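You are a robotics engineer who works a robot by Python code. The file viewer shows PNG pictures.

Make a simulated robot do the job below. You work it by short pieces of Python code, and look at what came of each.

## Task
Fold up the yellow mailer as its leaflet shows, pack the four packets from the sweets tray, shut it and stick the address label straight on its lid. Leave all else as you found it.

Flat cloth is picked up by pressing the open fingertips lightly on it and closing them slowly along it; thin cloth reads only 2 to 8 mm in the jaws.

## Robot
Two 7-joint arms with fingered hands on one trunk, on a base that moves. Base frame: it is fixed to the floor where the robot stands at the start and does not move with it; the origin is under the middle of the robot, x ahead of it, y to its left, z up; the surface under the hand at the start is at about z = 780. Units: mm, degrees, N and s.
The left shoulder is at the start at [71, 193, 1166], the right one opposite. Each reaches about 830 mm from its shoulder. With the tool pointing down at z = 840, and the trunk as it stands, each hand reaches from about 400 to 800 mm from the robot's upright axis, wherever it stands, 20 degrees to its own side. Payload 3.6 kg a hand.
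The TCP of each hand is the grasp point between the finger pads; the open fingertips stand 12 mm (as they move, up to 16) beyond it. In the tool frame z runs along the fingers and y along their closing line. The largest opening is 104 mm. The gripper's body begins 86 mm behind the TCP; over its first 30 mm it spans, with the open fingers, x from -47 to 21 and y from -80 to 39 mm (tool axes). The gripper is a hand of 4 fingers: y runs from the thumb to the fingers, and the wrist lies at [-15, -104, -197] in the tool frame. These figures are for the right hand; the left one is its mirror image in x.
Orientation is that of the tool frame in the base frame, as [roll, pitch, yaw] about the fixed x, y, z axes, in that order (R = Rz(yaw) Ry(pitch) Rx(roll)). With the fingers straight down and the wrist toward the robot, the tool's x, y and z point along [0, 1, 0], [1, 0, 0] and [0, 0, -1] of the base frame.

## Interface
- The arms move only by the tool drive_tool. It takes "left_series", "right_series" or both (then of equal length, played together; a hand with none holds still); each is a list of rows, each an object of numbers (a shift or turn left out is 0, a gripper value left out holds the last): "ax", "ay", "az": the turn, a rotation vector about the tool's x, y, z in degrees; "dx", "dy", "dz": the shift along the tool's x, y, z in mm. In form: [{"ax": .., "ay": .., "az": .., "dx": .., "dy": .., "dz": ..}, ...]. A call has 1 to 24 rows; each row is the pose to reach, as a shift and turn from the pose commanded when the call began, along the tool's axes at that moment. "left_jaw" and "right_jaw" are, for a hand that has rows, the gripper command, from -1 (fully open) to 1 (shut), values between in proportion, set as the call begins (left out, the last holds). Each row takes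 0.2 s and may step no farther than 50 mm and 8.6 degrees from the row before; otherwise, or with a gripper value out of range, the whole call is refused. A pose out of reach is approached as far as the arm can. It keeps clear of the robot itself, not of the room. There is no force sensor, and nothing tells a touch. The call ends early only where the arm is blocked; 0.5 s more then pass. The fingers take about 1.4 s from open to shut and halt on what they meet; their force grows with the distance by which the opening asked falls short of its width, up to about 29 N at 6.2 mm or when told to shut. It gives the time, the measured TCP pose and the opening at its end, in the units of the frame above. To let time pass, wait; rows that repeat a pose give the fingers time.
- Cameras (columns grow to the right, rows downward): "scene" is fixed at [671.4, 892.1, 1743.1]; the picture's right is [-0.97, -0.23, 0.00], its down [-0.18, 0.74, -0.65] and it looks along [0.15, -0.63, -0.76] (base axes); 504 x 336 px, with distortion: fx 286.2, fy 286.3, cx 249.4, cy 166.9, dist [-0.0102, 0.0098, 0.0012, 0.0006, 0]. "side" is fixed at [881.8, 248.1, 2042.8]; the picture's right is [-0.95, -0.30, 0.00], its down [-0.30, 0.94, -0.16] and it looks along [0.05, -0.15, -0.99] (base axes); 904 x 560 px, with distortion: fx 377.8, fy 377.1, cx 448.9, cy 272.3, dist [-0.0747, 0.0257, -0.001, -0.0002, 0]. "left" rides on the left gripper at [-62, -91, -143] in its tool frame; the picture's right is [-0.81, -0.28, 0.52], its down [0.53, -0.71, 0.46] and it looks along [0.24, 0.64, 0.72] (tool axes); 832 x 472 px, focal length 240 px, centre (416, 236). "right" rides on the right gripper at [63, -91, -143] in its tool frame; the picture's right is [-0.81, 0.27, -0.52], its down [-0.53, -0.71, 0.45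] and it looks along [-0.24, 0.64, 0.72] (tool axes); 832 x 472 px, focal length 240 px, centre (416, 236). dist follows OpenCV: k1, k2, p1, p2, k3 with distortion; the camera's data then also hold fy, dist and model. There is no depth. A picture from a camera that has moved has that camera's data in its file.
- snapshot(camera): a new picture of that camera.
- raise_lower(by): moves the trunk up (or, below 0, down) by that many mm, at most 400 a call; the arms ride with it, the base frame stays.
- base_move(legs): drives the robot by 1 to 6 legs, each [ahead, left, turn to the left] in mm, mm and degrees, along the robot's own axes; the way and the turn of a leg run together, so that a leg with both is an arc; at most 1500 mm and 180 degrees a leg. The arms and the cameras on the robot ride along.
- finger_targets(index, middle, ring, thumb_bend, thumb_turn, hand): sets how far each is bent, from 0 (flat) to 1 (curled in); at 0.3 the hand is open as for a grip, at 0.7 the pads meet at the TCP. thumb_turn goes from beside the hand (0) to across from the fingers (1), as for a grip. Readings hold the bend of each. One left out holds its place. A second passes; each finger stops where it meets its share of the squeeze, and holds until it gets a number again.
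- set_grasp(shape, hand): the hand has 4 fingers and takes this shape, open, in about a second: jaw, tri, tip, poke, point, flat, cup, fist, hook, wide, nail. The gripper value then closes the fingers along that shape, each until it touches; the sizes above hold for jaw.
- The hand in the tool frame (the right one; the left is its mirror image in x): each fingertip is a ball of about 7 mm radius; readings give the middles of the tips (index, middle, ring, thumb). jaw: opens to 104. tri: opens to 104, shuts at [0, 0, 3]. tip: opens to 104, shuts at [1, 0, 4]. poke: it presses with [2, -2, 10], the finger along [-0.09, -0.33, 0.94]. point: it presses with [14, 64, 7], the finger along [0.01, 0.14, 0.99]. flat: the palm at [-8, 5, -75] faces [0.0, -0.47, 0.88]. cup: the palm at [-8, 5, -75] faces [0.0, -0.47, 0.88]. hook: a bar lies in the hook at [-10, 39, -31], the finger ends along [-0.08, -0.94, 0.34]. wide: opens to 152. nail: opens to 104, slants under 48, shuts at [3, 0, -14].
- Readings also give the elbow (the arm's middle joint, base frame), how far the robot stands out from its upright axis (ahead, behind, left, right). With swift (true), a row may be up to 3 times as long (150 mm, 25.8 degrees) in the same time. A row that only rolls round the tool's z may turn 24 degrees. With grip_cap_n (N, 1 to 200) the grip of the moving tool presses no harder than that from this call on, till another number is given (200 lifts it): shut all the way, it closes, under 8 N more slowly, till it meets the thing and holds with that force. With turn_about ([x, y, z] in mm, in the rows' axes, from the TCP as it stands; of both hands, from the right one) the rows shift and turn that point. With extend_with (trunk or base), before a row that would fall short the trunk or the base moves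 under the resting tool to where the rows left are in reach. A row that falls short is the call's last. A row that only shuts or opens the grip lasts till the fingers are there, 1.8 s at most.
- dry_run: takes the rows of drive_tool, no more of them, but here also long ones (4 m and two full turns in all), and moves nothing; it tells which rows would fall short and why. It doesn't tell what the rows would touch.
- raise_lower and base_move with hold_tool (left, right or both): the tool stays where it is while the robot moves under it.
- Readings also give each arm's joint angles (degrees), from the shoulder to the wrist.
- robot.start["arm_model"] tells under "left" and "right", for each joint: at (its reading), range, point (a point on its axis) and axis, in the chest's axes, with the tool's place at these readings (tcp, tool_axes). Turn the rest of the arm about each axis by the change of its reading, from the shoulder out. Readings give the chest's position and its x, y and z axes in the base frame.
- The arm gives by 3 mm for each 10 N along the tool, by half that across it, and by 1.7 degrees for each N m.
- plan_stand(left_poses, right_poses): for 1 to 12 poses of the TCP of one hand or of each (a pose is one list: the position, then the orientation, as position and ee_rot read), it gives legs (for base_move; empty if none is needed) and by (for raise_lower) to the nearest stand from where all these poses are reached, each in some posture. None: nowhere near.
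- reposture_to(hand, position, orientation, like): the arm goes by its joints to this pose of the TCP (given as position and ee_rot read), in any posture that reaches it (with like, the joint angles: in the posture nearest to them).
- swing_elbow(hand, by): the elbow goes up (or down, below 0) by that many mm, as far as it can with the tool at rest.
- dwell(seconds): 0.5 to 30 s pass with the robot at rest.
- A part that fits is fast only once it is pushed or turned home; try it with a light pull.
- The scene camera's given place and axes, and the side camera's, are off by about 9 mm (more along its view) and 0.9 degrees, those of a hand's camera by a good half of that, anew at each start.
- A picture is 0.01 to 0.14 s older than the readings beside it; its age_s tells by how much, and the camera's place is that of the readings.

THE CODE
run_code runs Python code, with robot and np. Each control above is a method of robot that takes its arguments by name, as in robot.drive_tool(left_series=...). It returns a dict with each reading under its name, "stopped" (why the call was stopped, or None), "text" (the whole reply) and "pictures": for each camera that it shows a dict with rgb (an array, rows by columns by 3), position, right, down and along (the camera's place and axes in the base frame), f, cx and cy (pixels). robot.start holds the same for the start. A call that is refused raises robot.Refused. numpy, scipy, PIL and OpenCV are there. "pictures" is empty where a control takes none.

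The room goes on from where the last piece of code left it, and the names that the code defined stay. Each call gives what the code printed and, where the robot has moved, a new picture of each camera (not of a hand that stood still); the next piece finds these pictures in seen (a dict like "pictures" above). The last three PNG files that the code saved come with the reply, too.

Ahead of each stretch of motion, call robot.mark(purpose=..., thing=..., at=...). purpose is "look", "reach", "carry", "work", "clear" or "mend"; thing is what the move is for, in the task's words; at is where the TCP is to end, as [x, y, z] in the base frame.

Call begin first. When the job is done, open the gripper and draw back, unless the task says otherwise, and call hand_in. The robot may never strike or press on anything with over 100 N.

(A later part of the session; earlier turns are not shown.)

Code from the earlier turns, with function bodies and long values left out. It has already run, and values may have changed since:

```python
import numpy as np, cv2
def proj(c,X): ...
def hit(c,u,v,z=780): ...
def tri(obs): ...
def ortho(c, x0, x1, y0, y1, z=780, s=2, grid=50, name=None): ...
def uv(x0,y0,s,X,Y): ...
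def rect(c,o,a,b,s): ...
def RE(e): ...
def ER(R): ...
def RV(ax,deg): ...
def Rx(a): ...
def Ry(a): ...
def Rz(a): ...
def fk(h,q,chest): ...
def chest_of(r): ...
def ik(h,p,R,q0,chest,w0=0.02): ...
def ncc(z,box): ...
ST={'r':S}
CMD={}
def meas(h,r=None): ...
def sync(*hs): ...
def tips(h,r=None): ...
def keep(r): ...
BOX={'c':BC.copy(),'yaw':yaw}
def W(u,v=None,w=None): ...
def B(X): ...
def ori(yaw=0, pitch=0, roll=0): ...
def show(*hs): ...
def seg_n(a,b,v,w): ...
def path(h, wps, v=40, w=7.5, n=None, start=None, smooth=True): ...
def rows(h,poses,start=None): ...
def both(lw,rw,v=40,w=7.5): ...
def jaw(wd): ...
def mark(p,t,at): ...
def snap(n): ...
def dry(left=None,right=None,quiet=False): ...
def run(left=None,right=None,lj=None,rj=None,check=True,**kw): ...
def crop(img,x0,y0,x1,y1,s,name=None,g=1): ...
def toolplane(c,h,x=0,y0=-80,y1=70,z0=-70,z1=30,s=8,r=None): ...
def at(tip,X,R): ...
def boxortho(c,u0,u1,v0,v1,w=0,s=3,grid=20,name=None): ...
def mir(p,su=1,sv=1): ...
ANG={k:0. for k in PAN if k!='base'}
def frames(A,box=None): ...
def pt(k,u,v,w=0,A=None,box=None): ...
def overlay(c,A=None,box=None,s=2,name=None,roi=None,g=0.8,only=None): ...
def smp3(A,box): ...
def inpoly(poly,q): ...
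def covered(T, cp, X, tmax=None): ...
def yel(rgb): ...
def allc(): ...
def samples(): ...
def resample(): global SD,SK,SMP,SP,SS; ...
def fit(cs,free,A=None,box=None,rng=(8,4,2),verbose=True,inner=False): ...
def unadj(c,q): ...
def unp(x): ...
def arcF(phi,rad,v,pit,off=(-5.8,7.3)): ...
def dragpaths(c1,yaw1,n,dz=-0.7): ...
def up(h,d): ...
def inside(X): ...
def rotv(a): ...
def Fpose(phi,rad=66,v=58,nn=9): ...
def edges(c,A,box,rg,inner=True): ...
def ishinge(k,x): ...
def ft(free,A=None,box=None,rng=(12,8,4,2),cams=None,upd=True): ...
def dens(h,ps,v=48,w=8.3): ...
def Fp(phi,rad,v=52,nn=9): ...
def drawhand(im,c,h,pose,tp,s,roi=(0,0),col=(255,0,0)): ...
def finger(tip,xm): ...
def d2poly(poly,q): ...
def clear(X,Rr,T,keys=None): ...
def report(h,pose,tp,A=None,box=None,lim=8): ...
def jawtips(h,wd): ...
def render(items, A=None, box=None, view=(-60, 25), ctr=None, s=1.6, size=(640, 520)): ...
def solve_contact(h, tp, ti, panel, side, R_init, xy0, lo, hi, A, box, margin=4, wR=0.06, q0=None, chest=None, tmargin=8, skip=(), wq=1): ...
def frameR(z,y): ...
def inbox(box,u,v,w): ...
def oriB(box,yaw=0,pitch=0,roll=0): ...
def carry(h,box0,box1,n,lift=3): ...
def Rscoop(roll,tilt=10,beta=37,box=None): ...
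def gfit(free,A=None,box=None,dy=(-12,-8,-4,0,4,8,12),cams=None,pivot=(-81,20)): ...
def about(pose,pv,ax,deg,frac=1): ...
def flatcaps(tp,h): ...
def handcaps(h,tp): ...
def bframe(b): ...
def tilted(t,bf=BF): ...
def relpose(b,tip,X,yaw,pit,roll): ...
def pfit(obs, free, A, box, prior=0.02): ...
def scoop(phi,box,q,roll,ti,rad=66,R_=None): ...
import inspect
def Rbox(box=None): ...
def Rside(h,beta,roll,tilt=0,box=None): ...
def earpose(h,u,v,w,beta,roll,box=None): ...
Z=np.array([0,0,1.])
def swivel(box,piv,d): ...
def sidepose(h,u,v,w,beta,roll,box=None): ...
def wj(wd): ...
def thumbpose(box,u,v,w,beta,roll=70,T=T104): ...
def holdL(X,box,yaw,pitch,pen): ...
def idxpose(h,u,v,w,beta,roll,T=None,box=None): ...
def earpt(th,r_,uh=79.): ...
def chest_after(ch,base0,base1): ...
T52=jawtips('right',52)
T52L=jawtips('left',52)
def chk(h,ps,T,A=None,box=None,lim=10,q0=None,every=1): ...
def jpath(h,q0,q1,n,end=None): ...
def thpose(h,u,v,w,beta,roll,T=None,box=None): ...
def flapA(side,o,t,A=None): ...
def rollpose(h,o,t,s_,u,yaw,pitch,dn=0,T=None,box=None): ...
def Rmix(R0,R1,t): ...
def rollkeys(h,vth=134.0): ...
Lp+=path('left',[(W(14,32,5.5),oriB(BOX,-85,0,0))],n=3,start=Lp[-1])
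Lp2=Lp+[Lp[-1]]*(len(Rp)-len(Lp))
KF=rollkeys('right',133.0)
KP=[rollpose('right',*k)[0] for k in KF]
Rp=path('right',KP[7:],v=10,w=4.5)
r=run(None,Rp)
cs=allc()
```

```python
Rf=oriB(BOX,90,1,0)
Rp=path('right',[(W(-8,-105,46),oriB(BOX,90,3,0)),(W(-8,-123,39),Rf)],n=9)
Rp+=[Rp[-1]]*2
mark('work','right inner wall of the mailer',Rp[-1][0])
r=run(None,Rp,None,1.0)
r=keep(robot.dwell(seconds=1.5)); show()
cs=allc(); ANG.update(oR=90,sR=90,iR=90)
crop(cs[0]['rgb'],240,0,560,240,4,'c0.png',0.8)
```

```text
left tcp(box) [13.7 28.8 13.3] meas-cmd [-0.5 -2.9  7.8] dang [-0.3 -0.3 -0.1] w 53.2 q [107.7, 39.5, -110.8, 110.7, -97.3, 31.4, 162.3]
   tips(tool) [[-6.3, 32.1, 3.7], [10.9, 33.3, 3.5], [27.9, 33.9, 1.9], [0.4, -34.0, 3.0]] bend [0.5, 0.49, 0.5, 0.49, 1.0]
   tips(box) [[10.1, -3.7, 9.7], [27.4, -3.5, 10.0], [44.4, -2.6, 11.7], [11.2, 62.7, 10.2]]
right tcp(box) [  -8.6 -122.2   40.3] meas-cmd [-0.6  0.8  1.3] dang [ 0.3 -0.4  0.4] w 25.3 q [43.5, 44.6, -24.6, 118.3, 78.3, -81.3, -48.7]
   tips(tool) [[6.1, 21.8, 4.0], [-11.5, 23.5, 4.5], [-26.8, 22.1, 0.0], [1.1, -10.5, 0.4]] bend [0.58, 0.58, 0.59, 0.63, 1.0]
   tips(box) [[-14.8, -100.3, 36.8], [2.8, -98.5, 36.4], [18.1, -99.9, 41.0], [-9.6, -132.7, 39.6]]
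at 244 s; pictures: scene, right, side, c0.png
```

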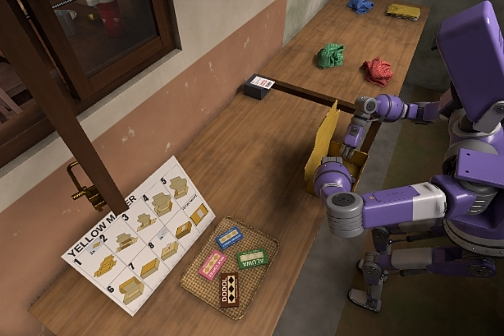

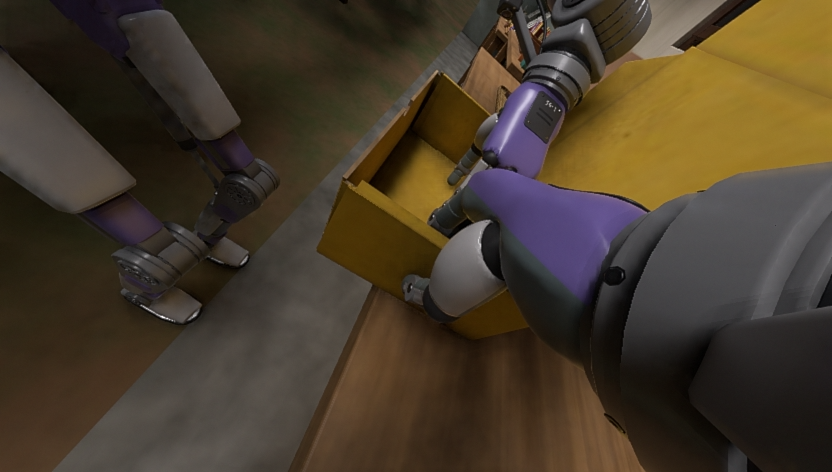

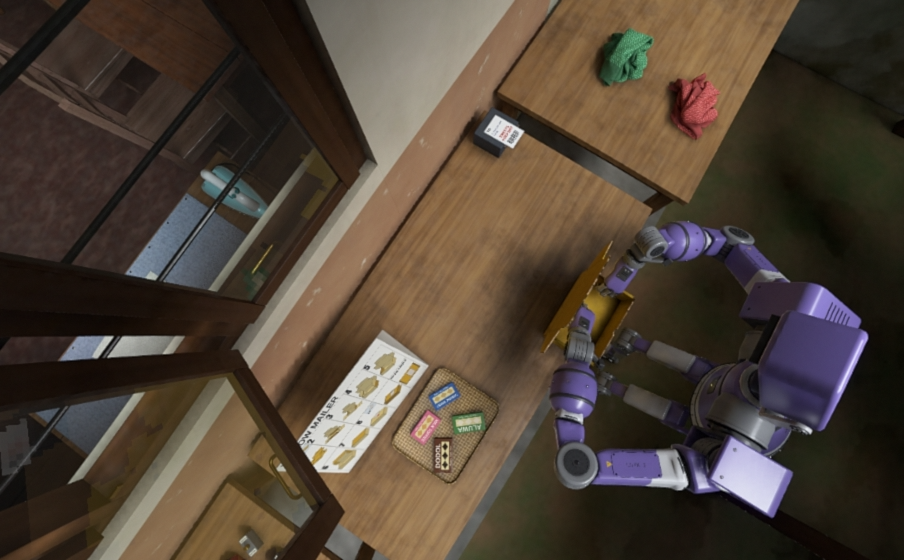

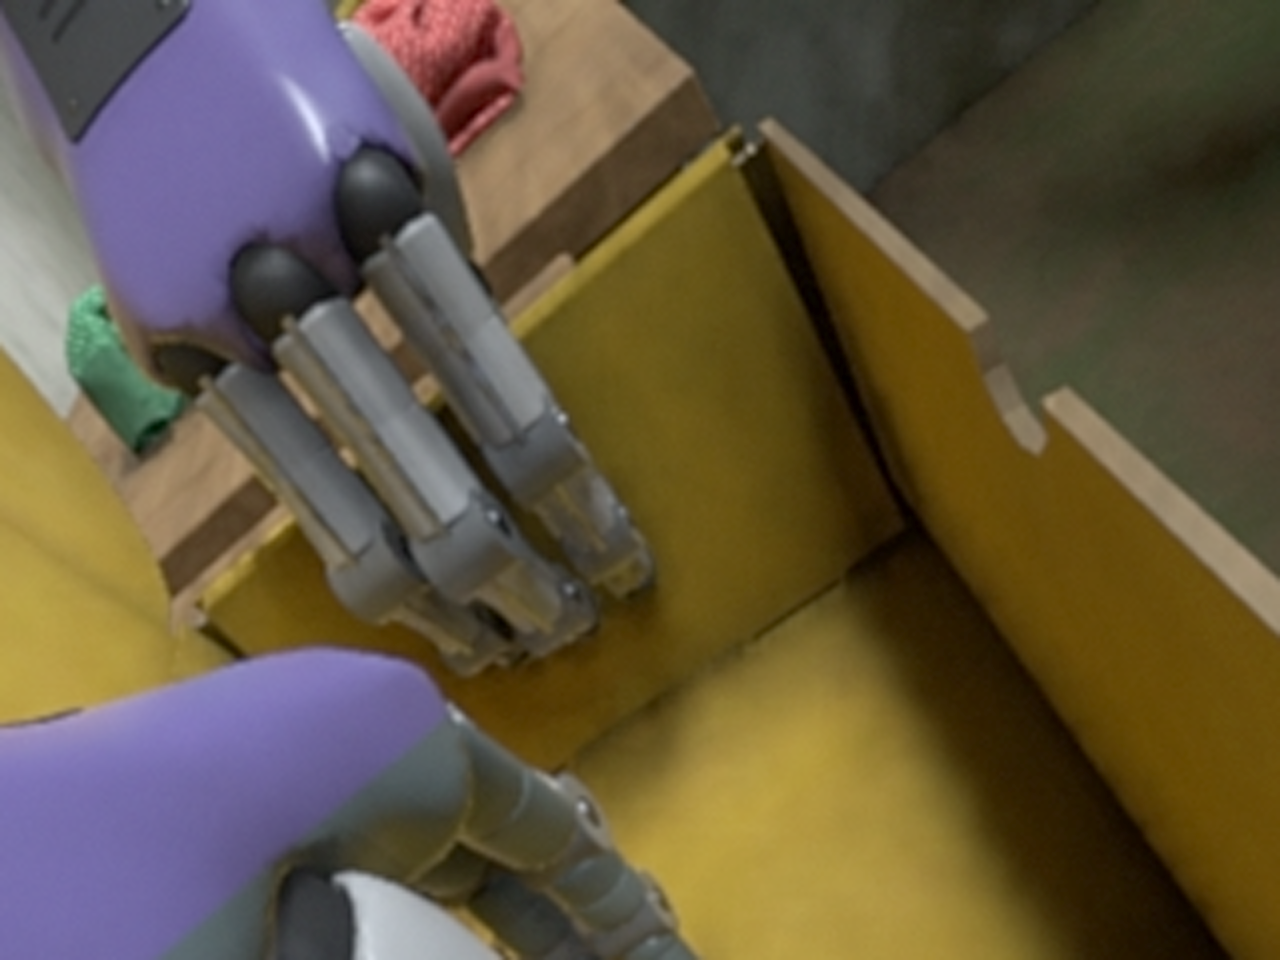

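```python
r=keep(robot.dwell(seconds=1.2)); show()
cs=allc()
crop(cs[0]['rgb'],240,0,560,240,4,'c0.png',0.8)
```

```text
left tcp(box) [13.8 29.2 13.3] meas-cmd [-0.4 -2.5  7.8] dang [-0.  -0.1  0. ] w 53.6 q [107.8, 39.6, -110.8, 110.7, -97.0, 31.7, 162.1]
   tips(tool) [[-6.2, 33.3, 3.5], [10.9, 33.3, 3.5], [27.9, 33.9, 1.9], [-0.5, -35.2, 4.7]] bend [0.5, 0.5, 0.5, 0.52, 1.0]
   tips(box) [[10.5, -4.5, 9.8], [27.5, -3.0, 9.8], [44.5, -2.1, 11.4], [10.2, 64.2, 8.6]]
right tcp(box) [  -8.  -125.8   39.3] meas-cmd [-0.  -2.8  0.3] dang [-0.  -0.1  0.1] w 13.1 q [43.4, 44.8, -24.5, 118.2, 78.2, -81.4, -48.8]
   tips(tool) [[5.5, 12.5, 3.4], [-10.8, 13.5, 2.6], [-26.9, 13.9, -0.7], [1.5, -5.7, 0.0]] bend [0.66, 0.66, 0.65, 0.67, 1.0]
   tips(box) [[-13.6, -113.2, 36.1], [2.7, -112.2, 37.0], [18.8, -111.8, 40.3], [-9.5, -131.5, 39.2]]
at 245 s; pictures: scene, side, c0.png
```

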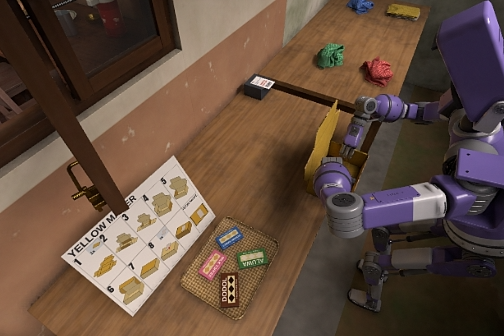

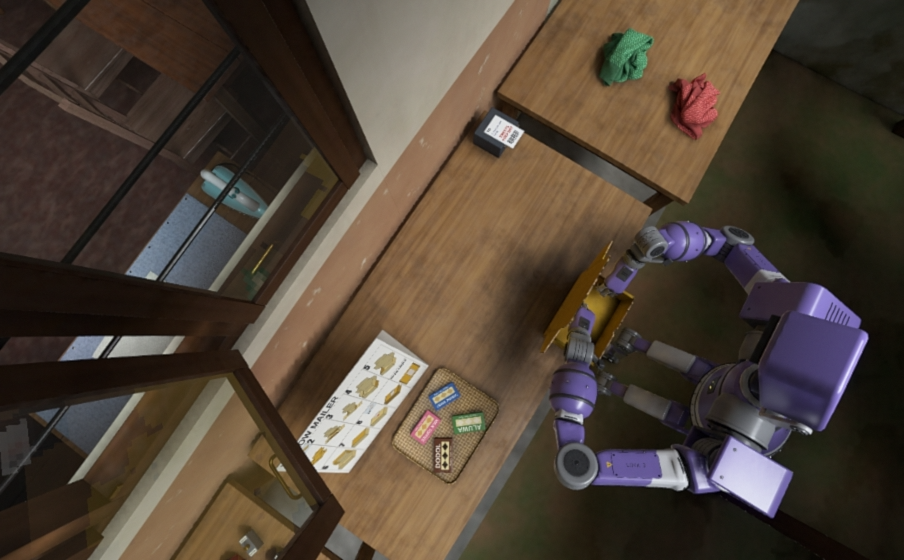

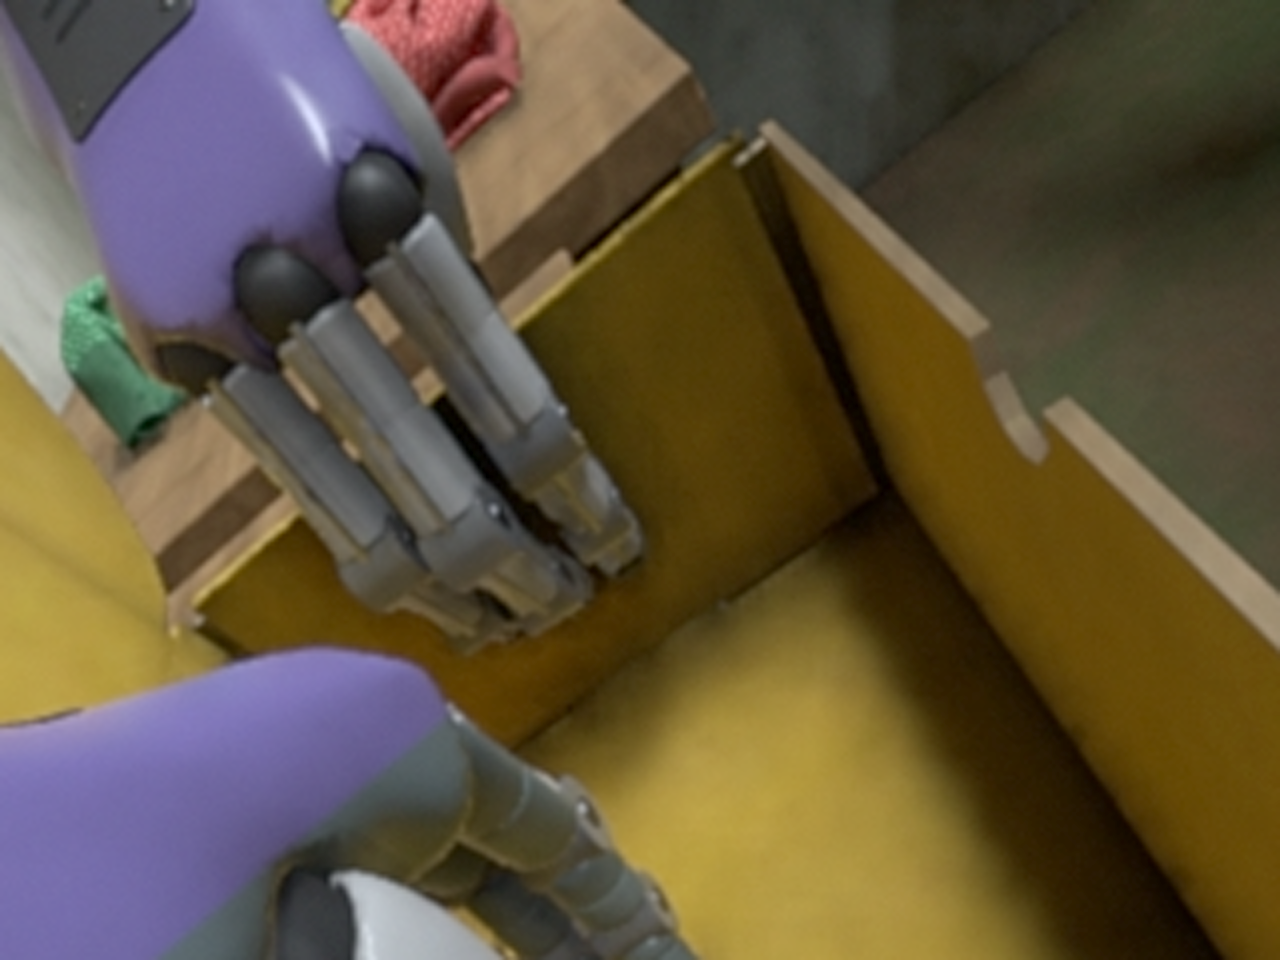

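```python
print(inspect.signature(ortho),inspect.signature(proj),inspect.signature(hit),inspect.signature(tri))
def avgsnap(name,n=6):
    c0=snap(name); acc=c0['rgb'].astype(float)
    for i in range(n-1): acc+=snap(name)['rgb']
    c0=dict(c0); c0['rgb']=np.clip(acc/n,0,255).astype(np.uint8); return c0
cS=avgsnap('side',4); cC=avgsnap('scene',4)
crop(cS['rgb'],380,355,510,490,8,'t_side.png',0.9)
crop(cC['rgb'],172,208,288,326,9,'t_scene.png',0.9)
```

```text
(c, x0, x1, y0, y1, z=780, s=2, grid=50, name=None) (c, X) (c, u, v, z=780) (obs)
at 245 s; pictures: t_side.png, t_scene.png
```

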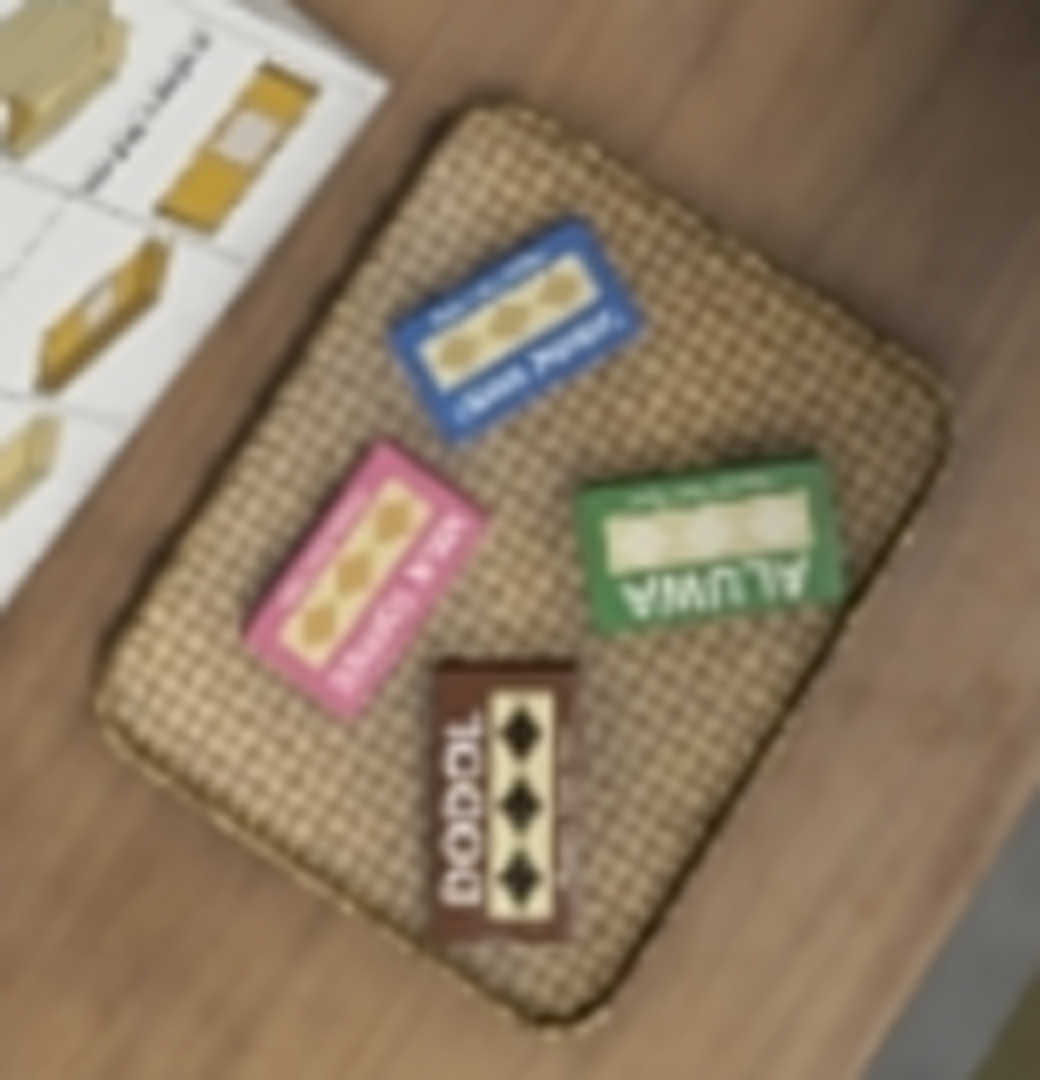

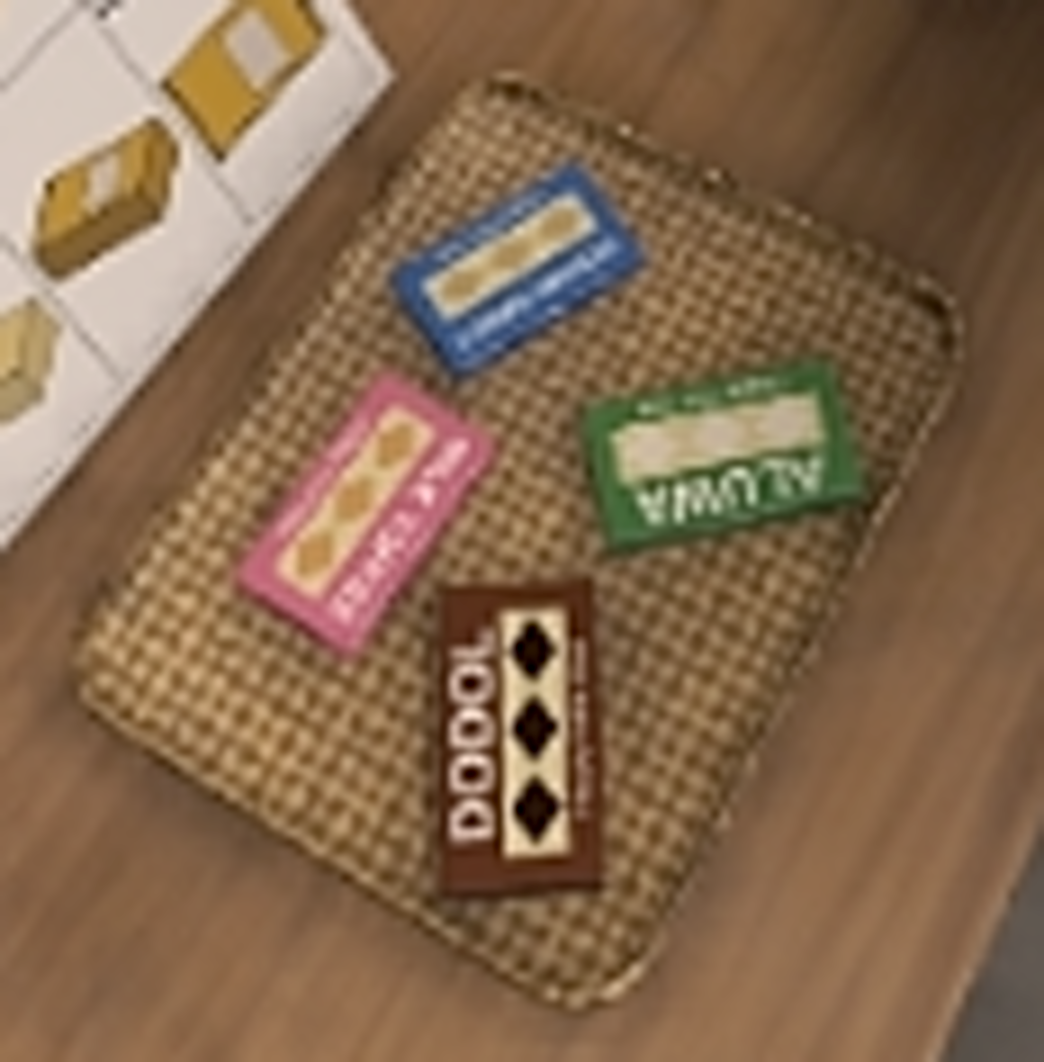

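```python
def ps_(x,y): return (380+(x+0.5)/8-0.5,355+(y+0.5)/8-0.5)
def pc_(x,y): return (172+(x+0.5)/9-0.5,208+(y+0.5)/9-0.5)
obsP={'blue':([(388,334),(580,219),(648,325),(456,447)],[(391,275),(576,163),(645,255),(459,372)]),
'pink':([(382,446),(491,520),(348,726),(242,641)],[(391,369),(494,437),(345,655),(237,575)]),
'green':([(578,493),(822,460),(848,600),(598,638)],[(582,404),(828,356),(868,493),(608,543)]),
'brown':([(437,672),(577,671),(571,946),(434,945)],[(441,589),(591,579),(602,880),(442,891)])}
PK={}
for k,(a_,b_) in obsP.items():
    X=[]
    for s_,c_ in zip(a_,b_):
        try: t_=tri([(cS,*ps_(*s_)),(cC,*pc_(*c_))])
        except Exception: t_=tri([(cS,ps_(*s_)),(cC,pc_(*c_))])
        X.append(np.array(t_[0] if isinstance(t_,tuple) else t_))
    X=np.array(X); c_=X.mean(0)
    e1=(X[1]-X[0]+X[2]-X[3])/2; e2=(X[3]-X[0]+X[2]-X[1])/2
    if np.linalg.norm(e1[:2])<np.linalg.norm(e2[:2]): e1,e2=e2,e1
    hd=np.degrees(np.arctan2(e1[1],e1[0]))%180
    PK[k]=dict(c=c_,L=np.linalg.norm(e1[:2]),Wd=np.linalg.norm(e2[:2]),hd=hd)
    print(k,np.round(c_,1),round(PK[k]['L']),round(PK[k]['Wd']),round(hd,1),np.round(X[:,2]))
for nm,pp in [('rimA',(480,92)),('rimB',(950,410)),('rimC',(550,1030)),('rimD',(95,700))]: print(nm,np.round(hit(cS,*ps_(*pp),z=795)))
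```

```text
blue [847.2 450.2 796.2] 89 51 48.6 [796. 797. 794. 798.]
pink [874.7 560.7 800.5] 96 52 71.8 [802. 799. 801. 800.]
green [749.4 506.7 800.6] 99 56 25.2 [800. 801. 799. 802.]
brown [796.6 625.7 802.1] 104 55 107.0 [802. 801. 803. 803.]
rimA [890. 365. 795.]
rimB [674. 429. 795.]
rimC [755. 703. 795.]
rimD [964. 638. 795.]
at 245 s; pictures: none, as the robot has not moved
```

```python
def oriW(hd,pitch=0,roll=0): return oriB({'c':np.zeros(3),'yaw':hd},0,pitch,roll)
ch=chest_of(ST['r']); b0=ST['r']['robot x, y, heading']; print(b0)
b1=(188,293,-15.0)
chN=chest_after(ch,b0,b1)
qL=np.array(ST['r']['left_joint angles'])
S=(W(8,100,120),oriB(BOX,-88,0,0)); qS,e1,_=ik('left',S[0],S[1],qL,ch); print('S',np.round(qS),e1)
for k,hd in [('brown',17),('pink',-18.2),('blue',-41.4),('green',-64.8)]:
    for z in (795,880):
        G=(np.array([*PK[k]['c'][:2],z]),oriW(hd)); qG,e1,_=ik('left',G[0],G[1],np.array([55,40,-50,100,30,-70,40.]),chN); print(k,z,np.round(qG),round(e1,1))
G=(np.array([*PK['brown']['c'][:2],900]),oriW(17)); qG,e1,_=ik('left',G[0],G[1],np.array([55,40,-50,100,30,-70,40.]),chN)
BOXP={'c':BOX['c']+np.array([b1[0]-b0[0],b1[1]-b0[1],0])+62*np.array([0.965,-0.264,0]),'yaw':BOX['yaw']}
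for t in np.linspace(0,1,9):
    f_=fk('left',qS+(qG-qS)*t,chN); print(round(t,2),np.round(f_[0]),np.round(f_[1][:,1],2),np.round(f_[1][:,2],2),report('left',f_,T52L,ANG,BOXP,lim=40))
```

```text
[112.8, 187.5, -15.1]
S [ 117.   56. -102.  121.  -78.   46.  147.] 0.0043076632201235155
brown 795 [ 46.  71. -33.  95.  38. -55.  60.] 0.0
brown 880 [ 54.  79. -35. 102.  48. -62.  59.] 0.0
pink 795 [ 63.  53. -32.  69.  62. -51.  -4.] 0.0
pink 880 [ 68.  58. -29.  77.  62. -62.   0.] 0.0
blue 795 [ 64.  47. -33.  76.  66. -56. -20.] 0.0
blue 880 [ 70.  51. -30.  83.  67. -67. -14.] 0.0
green 795 [ 42.  55. -12.  88.  83. -67. -49.] 0.0
green 880 [ 46.  59.  -7.  95.  85. -76. -41.] 0.0
0.0 [595. 272. 902.] [-0.24 -0.97 -0.  ] [ 0.  0. -1.] f0-F:34 th-F:38 th-eFL:29 th-oL:24 th-sL:24 th-iL:26
0.12 [610. 225. 948.] [-0.11 -0.93  0.36] [-0.06 -0.35 -0.93] 
0.25 [662. 209. 998.] [ 0.11 -0.79  0.61] [ 0.02 -0.61 -0.79] f2-lid:29 f2-tuck:29
0.38 [ 738.  234. 1033.] [ 0.34 -0.59  0.74] [ 0.22 -0.71 -0.67] f0-lid:24 f1-lid:26 f2-lid:34 th-lid:14 f0-tuck:-8 f1-tuck:-8 f2-tuck:9 th-tuck:21 palm-tuck:38 f1-wL:38 th-wL:14
0.5 [ 813.  298. 1040.] [ 0.55 -0.37  0.75] [ 0.43 -0.65 -0.63] th-wL:24
0.62 [ 865.  387. 1018.] [ 0.72 -0.16  0.68] [ 0.55 -0.46 -0.69] 
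0.75 [879. 483. 978.] [0.85 0.03 0.52] [ 0.51 -0.25 -0.82] 
0.88 [854. 567. 933.] [0.94 0.19 0.29] [ 0.31 -0.08 -0.95] 
1.0 [797. 626. 900.] [ 0.96  0.29 -0.  ] [-0.  0. -1.]
at 245 s; pictures: none, as the robot has not moved
```

```python
G=(np.array([*PK['brown']['c'][:2],880]),oriW(17)); qG,e1,_=ik('left',G[0],G[1],np.array([55,60,-40,100,40,-60,55.]),chN); print('G',np.round(qG))
for (u,v,w,yaw,pitch) in [(-10,230,140,-80,15),(-20,260,150,-70,25),(-30,280,160,-60,30)]:
    S2=(W(u,v,w),oriB(BOX,yaw,pitch,0)); q2=qS.copy()
    for x in path('left',[S2],n=6,start=S): q2,e1,_=ik('left',x[0],x[1],q2,ch)
    print('S2',np.round(q2),round(e1,1))
    for t in np.linspace(0,1,7):
        f_=fk('left',q2+(qG-q2)*t,chN); print('  ',round(t,2),np.round(f_[0]),np.round(f_[1][:,1],2),np.round(f_[1][:,2],2),report('left',f_,T52L,ANG,BOXP,lim=70))
```

```text
G [ 55.  79. -35. 102.  48. -62.  59.]
S2 [110.  85. -98. 118. -47.  48. 108.] 0.0
   0.0 [614. 402. 922.] [-0.1  -0.96  0.26] [-0.03 -0.26 -0.97] 
   0.17 [688. 368. 969.] [ 0.13 -0.85  0.51] [ 0.17 -0.49 -0.86] f1-wL:60 f2-wL:48
   0.33 [ 770.  381. 1005.] [ 0.37 -0.66  0.65] [ 0.4  -0.52 -0.75] f0-wL:45 f1-wL:56
   0.5 [ 837.  435. 1011.] [ 0.6  -0.42  0.68] [ 0.55 -0.4  -0.73] 
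   0.67 [869. 509. 984.] [ 0.8  -0.15  0.57] [ 0.54 -0.21 -0.82] 
   0.83 [855. 579. 932.] [0.94 0.1  0.34] [ 0.35 -0.05 -0.94] 
   1.0 [797. 626. 880.] [ 0.96  0.29 -0.  ] [-0. -0. -1.] 
S2 [ 110.   95. -102.  118.  -31.   44.   92.] 0.0
   0.0 [612. 434. 932.] [ 0.06 -0.9   0.42] [ 0.03 -0.42 -0.91] 
   0.17 [700. 425. 966.] [ 0.27 -0.79  0.55] [ 0.27 -0.48 -0.83] 
   0.33 [778. 445. 990.] [ 0.48 -0.62  0.62] [ 0.46 -0.42 -0.78] 
   0.5 [834. 489. 992.] [ 0.68 -0.4   0.61] [ 0.55 -0.28 -0.79] 
   0.67 [859. 544. 968.] [ 0.85 -0.15  0.51] [ 0.5  -0.12 -0.86] 
   0.83 [846. 593. 926.] [0.95 0.1  0.3 ] [ 0.31 -0.02 -0.95] 
   1.0 [797. 626. 880.] [ 0.96  0.29 -0.  ] [-0. -0. -1.] 
S2 [ 117.  104. -111.  122.  -25.   39.   88.] 0.0
   0.0 [608. 456. 942.] [ 0.21 -0.84  0.5 ] [ 0.12 -0.49 -0.87] 
   0.17 [697. 466. 970.] [ 0.39 -0.73  0.56] [ 0.34 -0.45 -0.82] 
   0.33 [772. 490. 990.] [ 0.56 -0.58  0.6 ] [ 0.49 -0.35 -0.8 ] 
   0.5 [826. 525. 991.] [ 0.72 -0.37  0.58] [ 0.55 -0.21 -0.81] 
   0.67 [850. 566. 970.] [ 0.86 -0.14  0.49] [ 0.48 -0.07 -0.87] 
   0.83 [841. 603. 928.] [0.95 0.1  0.29] [ 0.29  0.01 -0.96] 
   1.0 [797. 626. 880.] [ 0.96  0.29 -0.  ] [-0. -0. -1.]
at 245 s; pictures: none, as the robot has not moved
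```

```python
S2=(W(-20,260,150),oriB(BOX,-70,25,0))
pl,Rl=CMD['left']
Lp=[(pl+12*Z,Rl)]
Lp+=path('left',[(W(12,33,70),Rl),(W(8,56,118),oriB(BOX,-86,0,0)),(W(-4,170,130),oriB(BOX,-80,10,0)),S2],v=36,start=Lp[-1])
pr,Rr=CMD['right']
nT=np.array([0.965,-0.264,0]); eT=np.array([0.264,0.965,0])
Rp=[(pr,Rr)]*3+path('right',[(pr+64*nT+1.5*Z,Rr)],n=len(Lp)-3)
print(len(Lp)); chk('left',Lp,T52L,lim=14,every=2)
mark('carry','mailer, back onto the table',Rp[-1][0])
r=run(Lp,Rp); show()
cs=allc(); BOX['c']=BOX['c']+64*nT-2*eT
ft(['x','y','yaw'],rng=(14,8,4),cams=cs[2:])
ft(['x','y','yaw','B','F'],rng=(12,8,4,2)); show(); print(inside(BOX['c']))
overlay(cs[0],name='o0.png')
```

```text
11
0 [14.0, 32.0, 18.0] [108, 40, -111, 111, -97, 32, 162]  f0-base:5 f1-base:5 f2-base:9 th-base:5 f0-table:8 f1-table:8 f2-table:12 th-table:8
2 [12.0, 33.0, 70.0] [114, 42, -108, 117, -93, 37, 164]  
4 [6.0, 72.0, 120.0] [119, 52, -105, 122, -83, 41, 156]  
6 [-1.0, 141.0, 127.0] [115, 69, -102, 124, -71, 41, 138]  
8 [-11.0, 210.0, 139.0] [111, 85, -100, 122, -50, 41, 113]  
10 [-20.0, 260.0, 150.0] [111, 95, -103, 118, -31, 44, 93]  
left tcp(box) [-21.6 262.  150.2] meas-cmd [-1.6  2.   0.2] dang [-0.2 -0.  -0. ] w 51.8 q [107.3, 95.4, -99.1, 118.0, -30.3, 44.1, 92.0]
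   tips(tool) [[-6.2, 33.3, 3.5], [11.3, 32.8, 3.9], [27.9, 33.9, 1.9], [-0.5, -34.6, 1.4]] bend [0.5, 0.5, 0.5, 0.5, 1.0]
   tips(box) [[-16.6, 230.2, 161.2], [-0.3, 236.4, 160.6], [15.4, 242.0, 162.9], [-32.5, 290.7, 134.2]]
right tcp(box) [  55.2 -122.1   40.6] meas-cmd [-0.8 -0.2  0.1] dang [-0.1 -0.1  0.2] w 13.4 q [54.5, 38.8, -27.8, 104.2, 78.6, -84.9, -53.6]
   tips(tool) [[6.8, 13.6, 3.1], [-11.1, 14.1, 1.9], [-26.9, 13.9, -0.7], [1.5, -5.7, 0.0]] bend [0.66, 0.66, 0.65, 0.67, 1.0]
   tips(box) [[48.3, -108.5, 37.7], [66.2, -108.0, 38.9], [82.0, -108.1, 41.6], [53.7, -127.8, 40.5]]
n [291, 287] med 0.45 c [544.3  56.4 782. ] yaw -16.11 x=-0.7(0.3) y=2.9(0.5) yaw=0.1(0.1)
n [316, 202, 286, 207] med 0.57 c [546.6  56.3 782. ] yaw -15.77 x=2.2(0.3) y=-0.2(0.2) yaw=0.3(0.1) B=86.2(0.1) F=85.1(0.2)
left tcp(box) [-84.2 260.7 150.2] meas-cmd [-1.6  2.   0.2] dang [-0.2 -0.  -0. ] w 51.8 q [107.3, 95.4, -99.1, 118.0, -30.3, 44.1, 92.0]
   tips(tool) [[-6.2, 33.3, 3.5], [11.3, 32.8, 3.9], [27.9, 33.9, 1.9], [-0.5, -34.6, 1.4]] bend [0.5, 0.5, 0.5, 0.5, 1.0]
   tips(box) [[-79.5, 228.8, 161.2], [-63.1, 234.9, 160.6], [-47.4, 240.3, 162.9], [-94.9, 289.5, 134.2]]
right tcp(box) [ -10.6 -124.1   40.6] meas-cmd [-0.8 -0.2  0.1] dang [-0.1 -0.1  0.2] w 13.4 q [54.5, 38.8, -27.8, 104.2, 78.6, -84.9, -53.6]
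   tips(tool) [[6.8, 13.6, 3.1], [-11.1, 14.1, 1.9], [-26.9, 13.9, -0.7], [1.5, -5.7, 0.0]] bend [0.66, 0.66, 0.65, 0.67, 1.0]
   tips(box) [[-17.4, -110.4, 37.7], [0.5, -110.0, 38.9], [16.3, -110.3, 41.6], [-12.2, -129.8, 40.5]]
86.04268628475849
at 248 s; pictures: scene, right, left, side, o0.png
```

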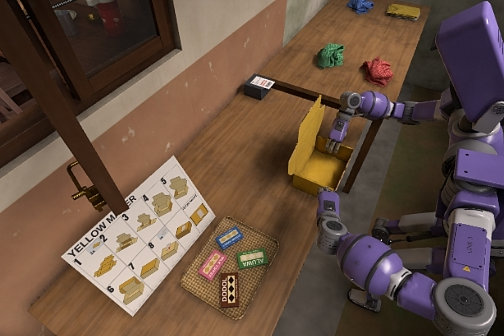

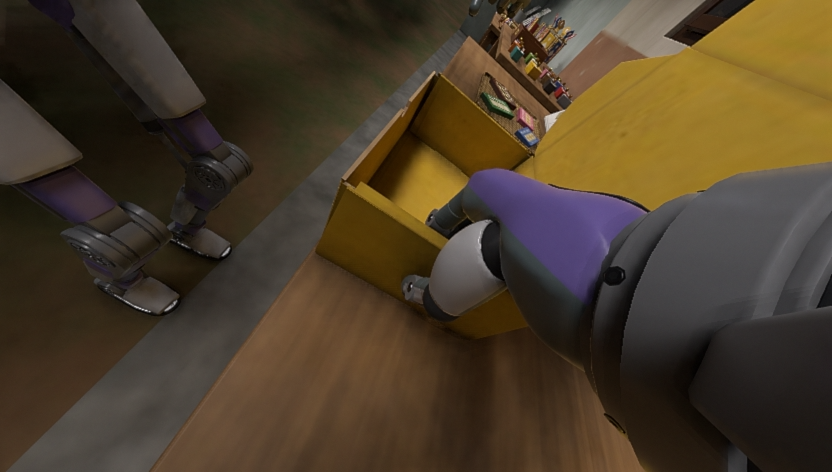

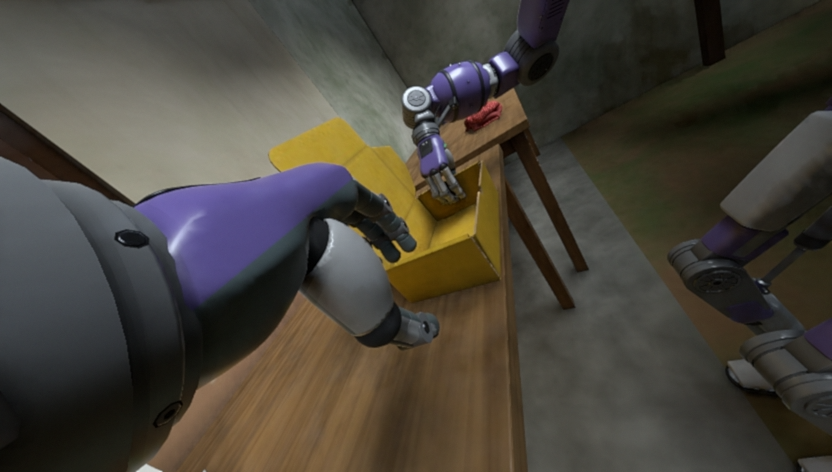

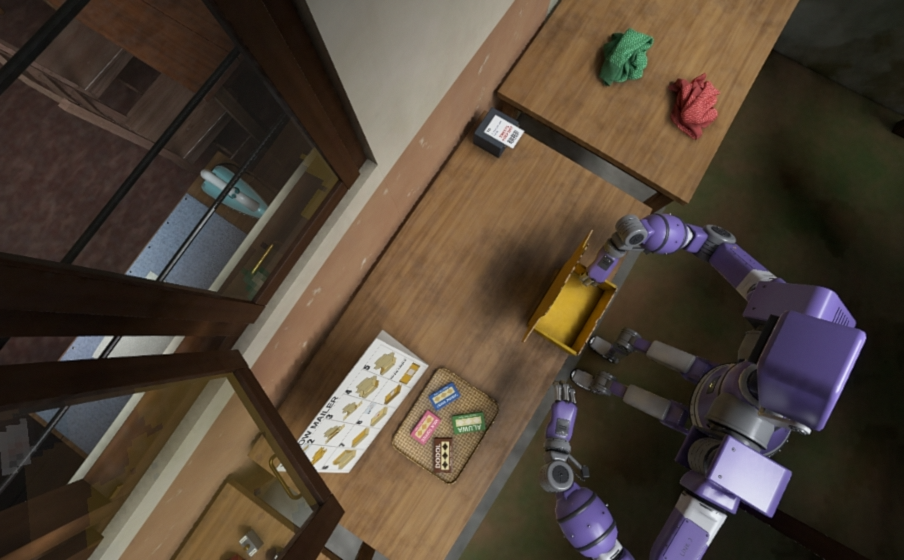

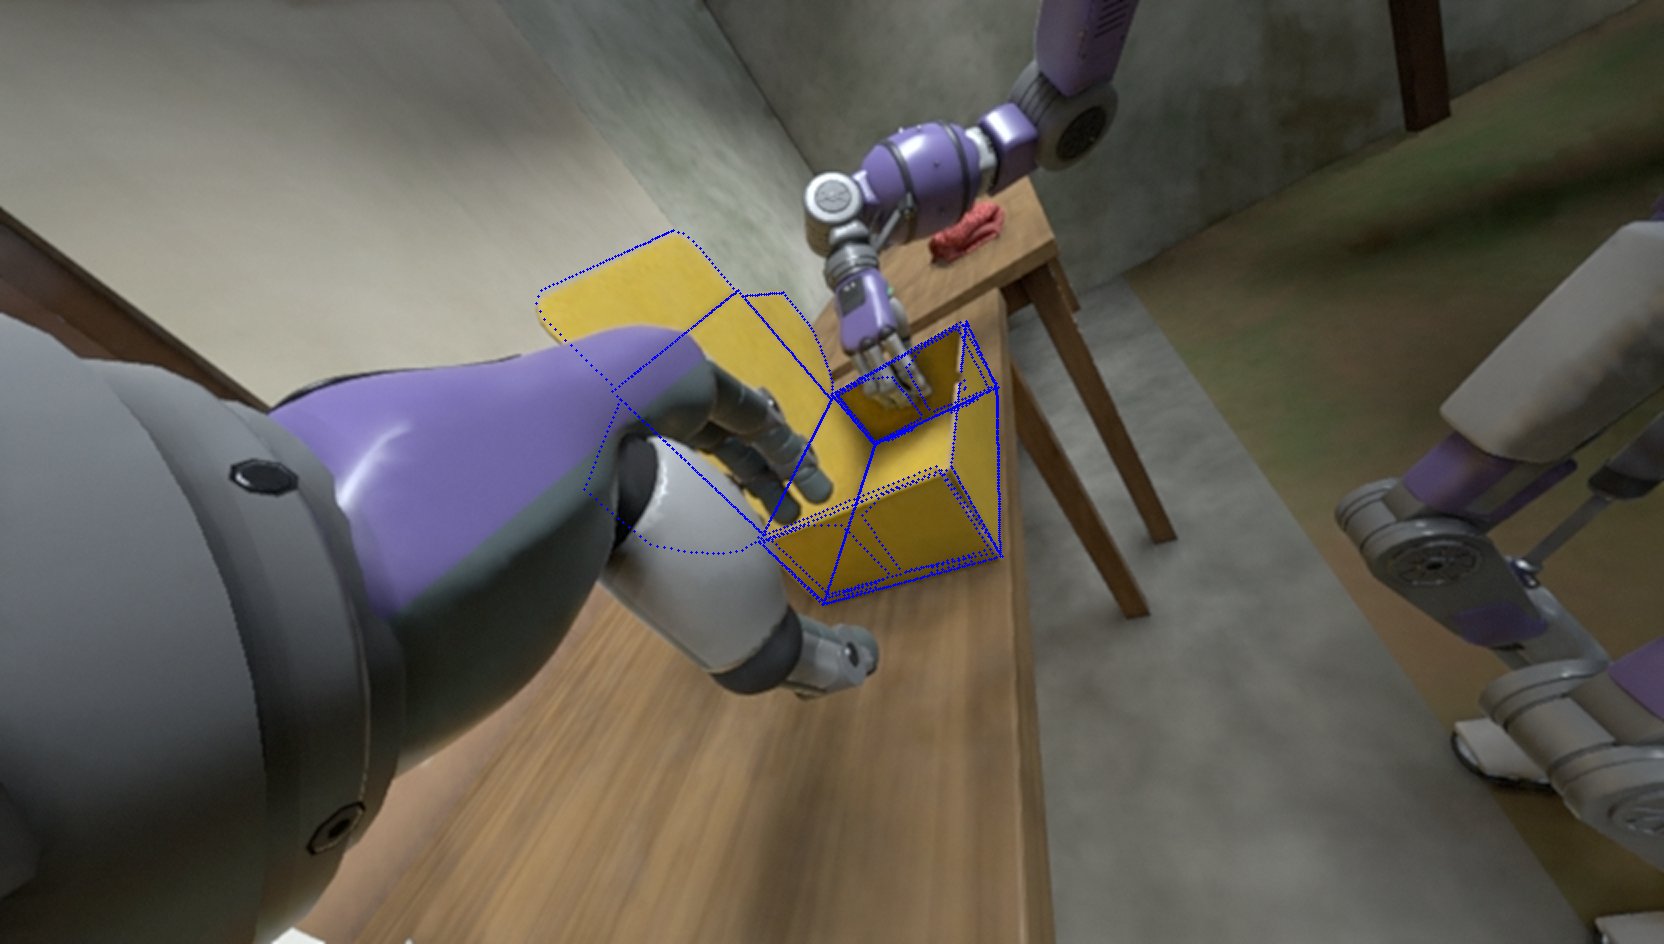

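```python
pr0=meas('right')[0].copy()
mark('carry','mailer, next to the sweets tray',pr0+45*nT+120*eT)
r=keep(robot.base_move(legs=[[45,120,0]])); print(r['stopped'],r['robot x, y, heading'])
sync(); ch=chest_of(ST['r'])
BOX['c']=BOX['c']+(meas('right')[0]-pr0)*np.array([1,1,0])
cs=allc()
ft(['x','y','yaw'],rng=(10,8,4),cams=cs[2:])
ft(['x','y','yaw','B','F'],rng=(12,8,4,2)); show(); print(inside(BOX['c']))
```

```text
None [186.9, 296.8, -14.9]
n [315, 334] med 0.41 c [624.9 163.2 782. ] yaw -16.67 x=3.6(0.2) y=3.5(0.3) yaw=-0.9(0.1)
n [336, 242, 239, 314] med 0.5 c [623.3 160.5 782. ] yaw -16.67 x=-1.6(0.2) y=-2.7(0.2) yaw=-0.0(0.1) B=86.1(0.1) F=85.8(0.2)
left tcp(box) [-88.8 258.7 149.9] meas-cmd [0. 0. 0.] dang [0. 0. 0.] w 51.8 q [107.3, 95.2, -99.1, 118.0, -30.6, 44.1, 92.3]
   tips(tool) [[-6.2, 33.3, 3.5], [11.3, 32.8, 3.9], [27.9, 33.9, 1.9], [-0.5, -34.6, 1.4]] bend [0.5, 0.5, 0.5, 0.5, 1.0]
   tips(box) [[-83.7, 226.9, 160.9], [-67.4, 233.2, 160.3], [-51.7, 238.8, 162.5], [-100.0, 287.4, 134.0]]
right tcp(box) [ -10.4 -125.6   41. ] meas-cmd [0. 0. 0.] dang [0. 0. 0.] w 13.4 q [54.6, 38.8, -27.8, 104.1, 78.6, -84.9, -53.6]
   tips(tool) [[6.8, 13.6, 3.1], [-11.7, 12.4, 1.9], [-26.9, 13.9, -0.7], [1.5, -5.7, 0.0]] bend [0.66, 0.66, 0.66, 0.67, 1.0]
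   tips(box) [[-17.3, -112.0, 38.1], [1.2, -113.1, 39.4], [16.4, -111.5, 42.0], [-11.8, -131.3, 40.9]]
132.59326647618485
at 250 s; pictures: scene, right, left, side
```

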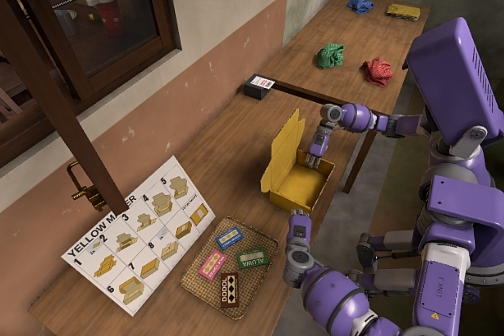

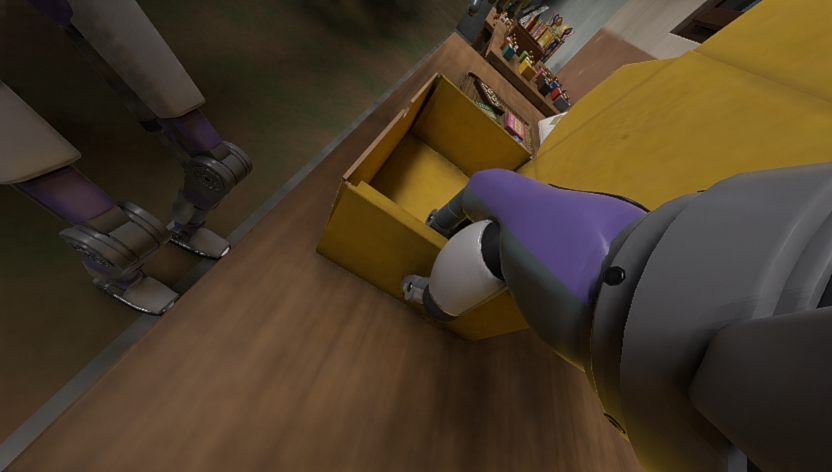

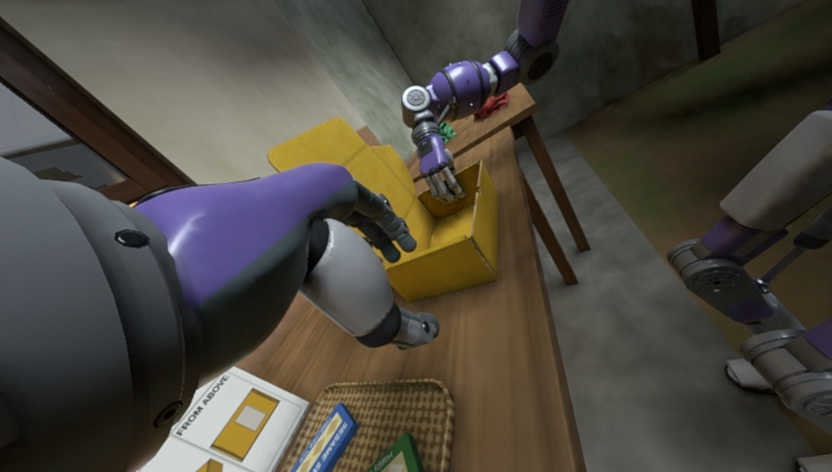

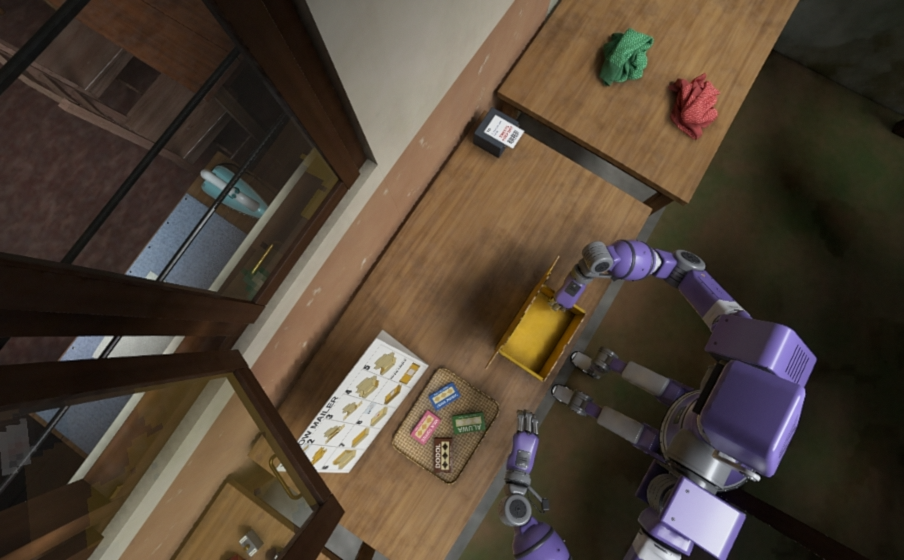

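```python
ch=chest_of(ST['r'])
qL=np.array(ST['r']['left_joint angles'])
G=(np.array([*PK['brown']['c'][:2],868]),oriW(17)); qG,e1,_=ik('left',G[0],G[1],np.array([55,60,-40,100,40,-60,55.]),ch); print('G',np.round(qG))
Lp=jpath('left',qL,qG,15,G); Lp=dens('left',Lp); print(len(Lp))
for x in Lp[::2]: print(np.round(x[0]),np.round(x[1][:,1],2),np.round(x[1][:,2],2),report('left',x,T52L,lim=60))
dry(Lp,None)
place=(W(5,-46,12),oriB(BOX,-90,0,0))
dry(Lp+[(np.array([700,400,920.]),oriW(-50)),(W(5,-46,120),place[1]),place],None)
pr,Rr=CMD['right']
park=sidepose('right',56,-236,152,8,75)
Rp=[(pr-1.5*Z,Rr)]*3
Rp+=path('right',[(W(-10,-128,112),oriB(BOX,86,2,4)),(W(10,-200,145),Rmix(Rr,park[1],0.5)),park],n=len(Lp)-3,start=Rp[-1])
chk('right',Rp,T52,lim=14); dry(None,Rp)
```

```text
G [ 54.  79. -35. 101.  46. -61.  60.]
18
[647. 426. 945.] [ 0.14 -0.87  0.48] [ 0.12 -0.46 -0.88] 
[716. 426. 970.] [ 0.31 -0.76  0.56] [ 0.3  -0.48 -0.82] 
[777. 444. 985.] [ 0.48 -0.62  0.62] [ 0.45 -0.43 -0.78] 
[824. 477. 987.] [ 0.64 -0.45  0.62] [ 0.53 -0.32 -0.78] 
[853. 519. 973.] [ 0.79 -0.26  0.56] [ 0.53 -0.19 -0.83] 
[858. 563. 944.] [ 0.9  -0.06  0.44] [ 0.43 -0.08 -0.9 ] 
[845. 592. 916.] [0.95 0.09 0.3 ] [ 0.3  -0.02 -0.95] 
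[829. 607. 896.] [0.97 0.18 0.19] [ 0.19 -0.   -0.98] 
[808. 620. 877.] [0.96 0.26 0.06] [ 0.07  0.   -1.  ] 
every row is in reach
left fingertips at the last pose, as now bent (base frame): [[830.0, 630.0, 866.0], [825.0, 646.0, 866.0], [821.0, 663.0, 869.0], [764.0, 616.0, 868.0]]
every row is in reach
left fingertips at the last pose, as now bent (base frame): [[601.0, 85.0, 791.0], [617.0, 80.0, 791.0], [633.0, 74.0, 794.0], [626.0, 148.0, 793.0]]
0 [-10.0, -126.0, 40.0] [54, 39, -28, 104, 79, -85, -54]  
1 [-10.0, -126.0, 40.0] [54, 39, -28, 104, 79, -85, -54]  
2 [-10.0, -126.0, 40.0] [54, 39, -28, 104, 79, -85, -54]  
3 [-10.0, -126.0, 61.0] [56, 39, -27, 105, 80, -87, -50]  
4 [-10.0, -128.0, 105.0] [60, 40, -25, 107, 84, -91, -43]  
5 [-7.0, -138.0, 117.0] [60, 41, -22, 105, 88, -91, -40]  
6 [-4.0, -151.0, 122.0] [58, 42, -18, 101, 92, -90, -37]  
7 [-0.0, -163.0, 128.0] [57, 43, -15, 98, 96, -89, -35]  
8 [3.0, -175.0, 134.0] [55, 43, -12, 95, 100, -89, -32]  
9 [7.0, -188.0, 139.0] [53, 44, -9, 92, 103, -88, -29]  
10 [10.0, -200.0, 145.0] [51, 44, -6, 90, 106, -87, -26]  f2-wR:10
11 [17.0, -206.0, 146.0] [50, 44, -4, 88, 108, -85, -22]  f2-wR:10
12 [24.0, -211.0, 147.0] [48, 43, -2, 86, 109, -83, -18]  f2-wR:14
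13 [31.0, -217.0, 148.0] [46, 43, -1, 84, 111, -80, -13]  
14 [38.0, -222.0, 149.0] [44, 43, 1, 84, 112, -77, -8]  
15 [45.0, -228.0, 150.0] [42, 42, 2, 84, 113, -74, -3]  
16 [52.0, -233.0, 151.0] [40, 42, 4, 84, 114, -70, 3]  
17 [56.0, -236.0, 152.0] [39, 42, 5, 85, 114, -68, 6]  
every row is in reach
right fingertips at the last pose, as now bent (base frame): [[623.0, -79.0, 940.0], [622.0, -84.0, 923.0], [622.0, -92.0, 908.0], [605.0, -81.0, 935.0]]
at 250 s; pictures: scene, side
```

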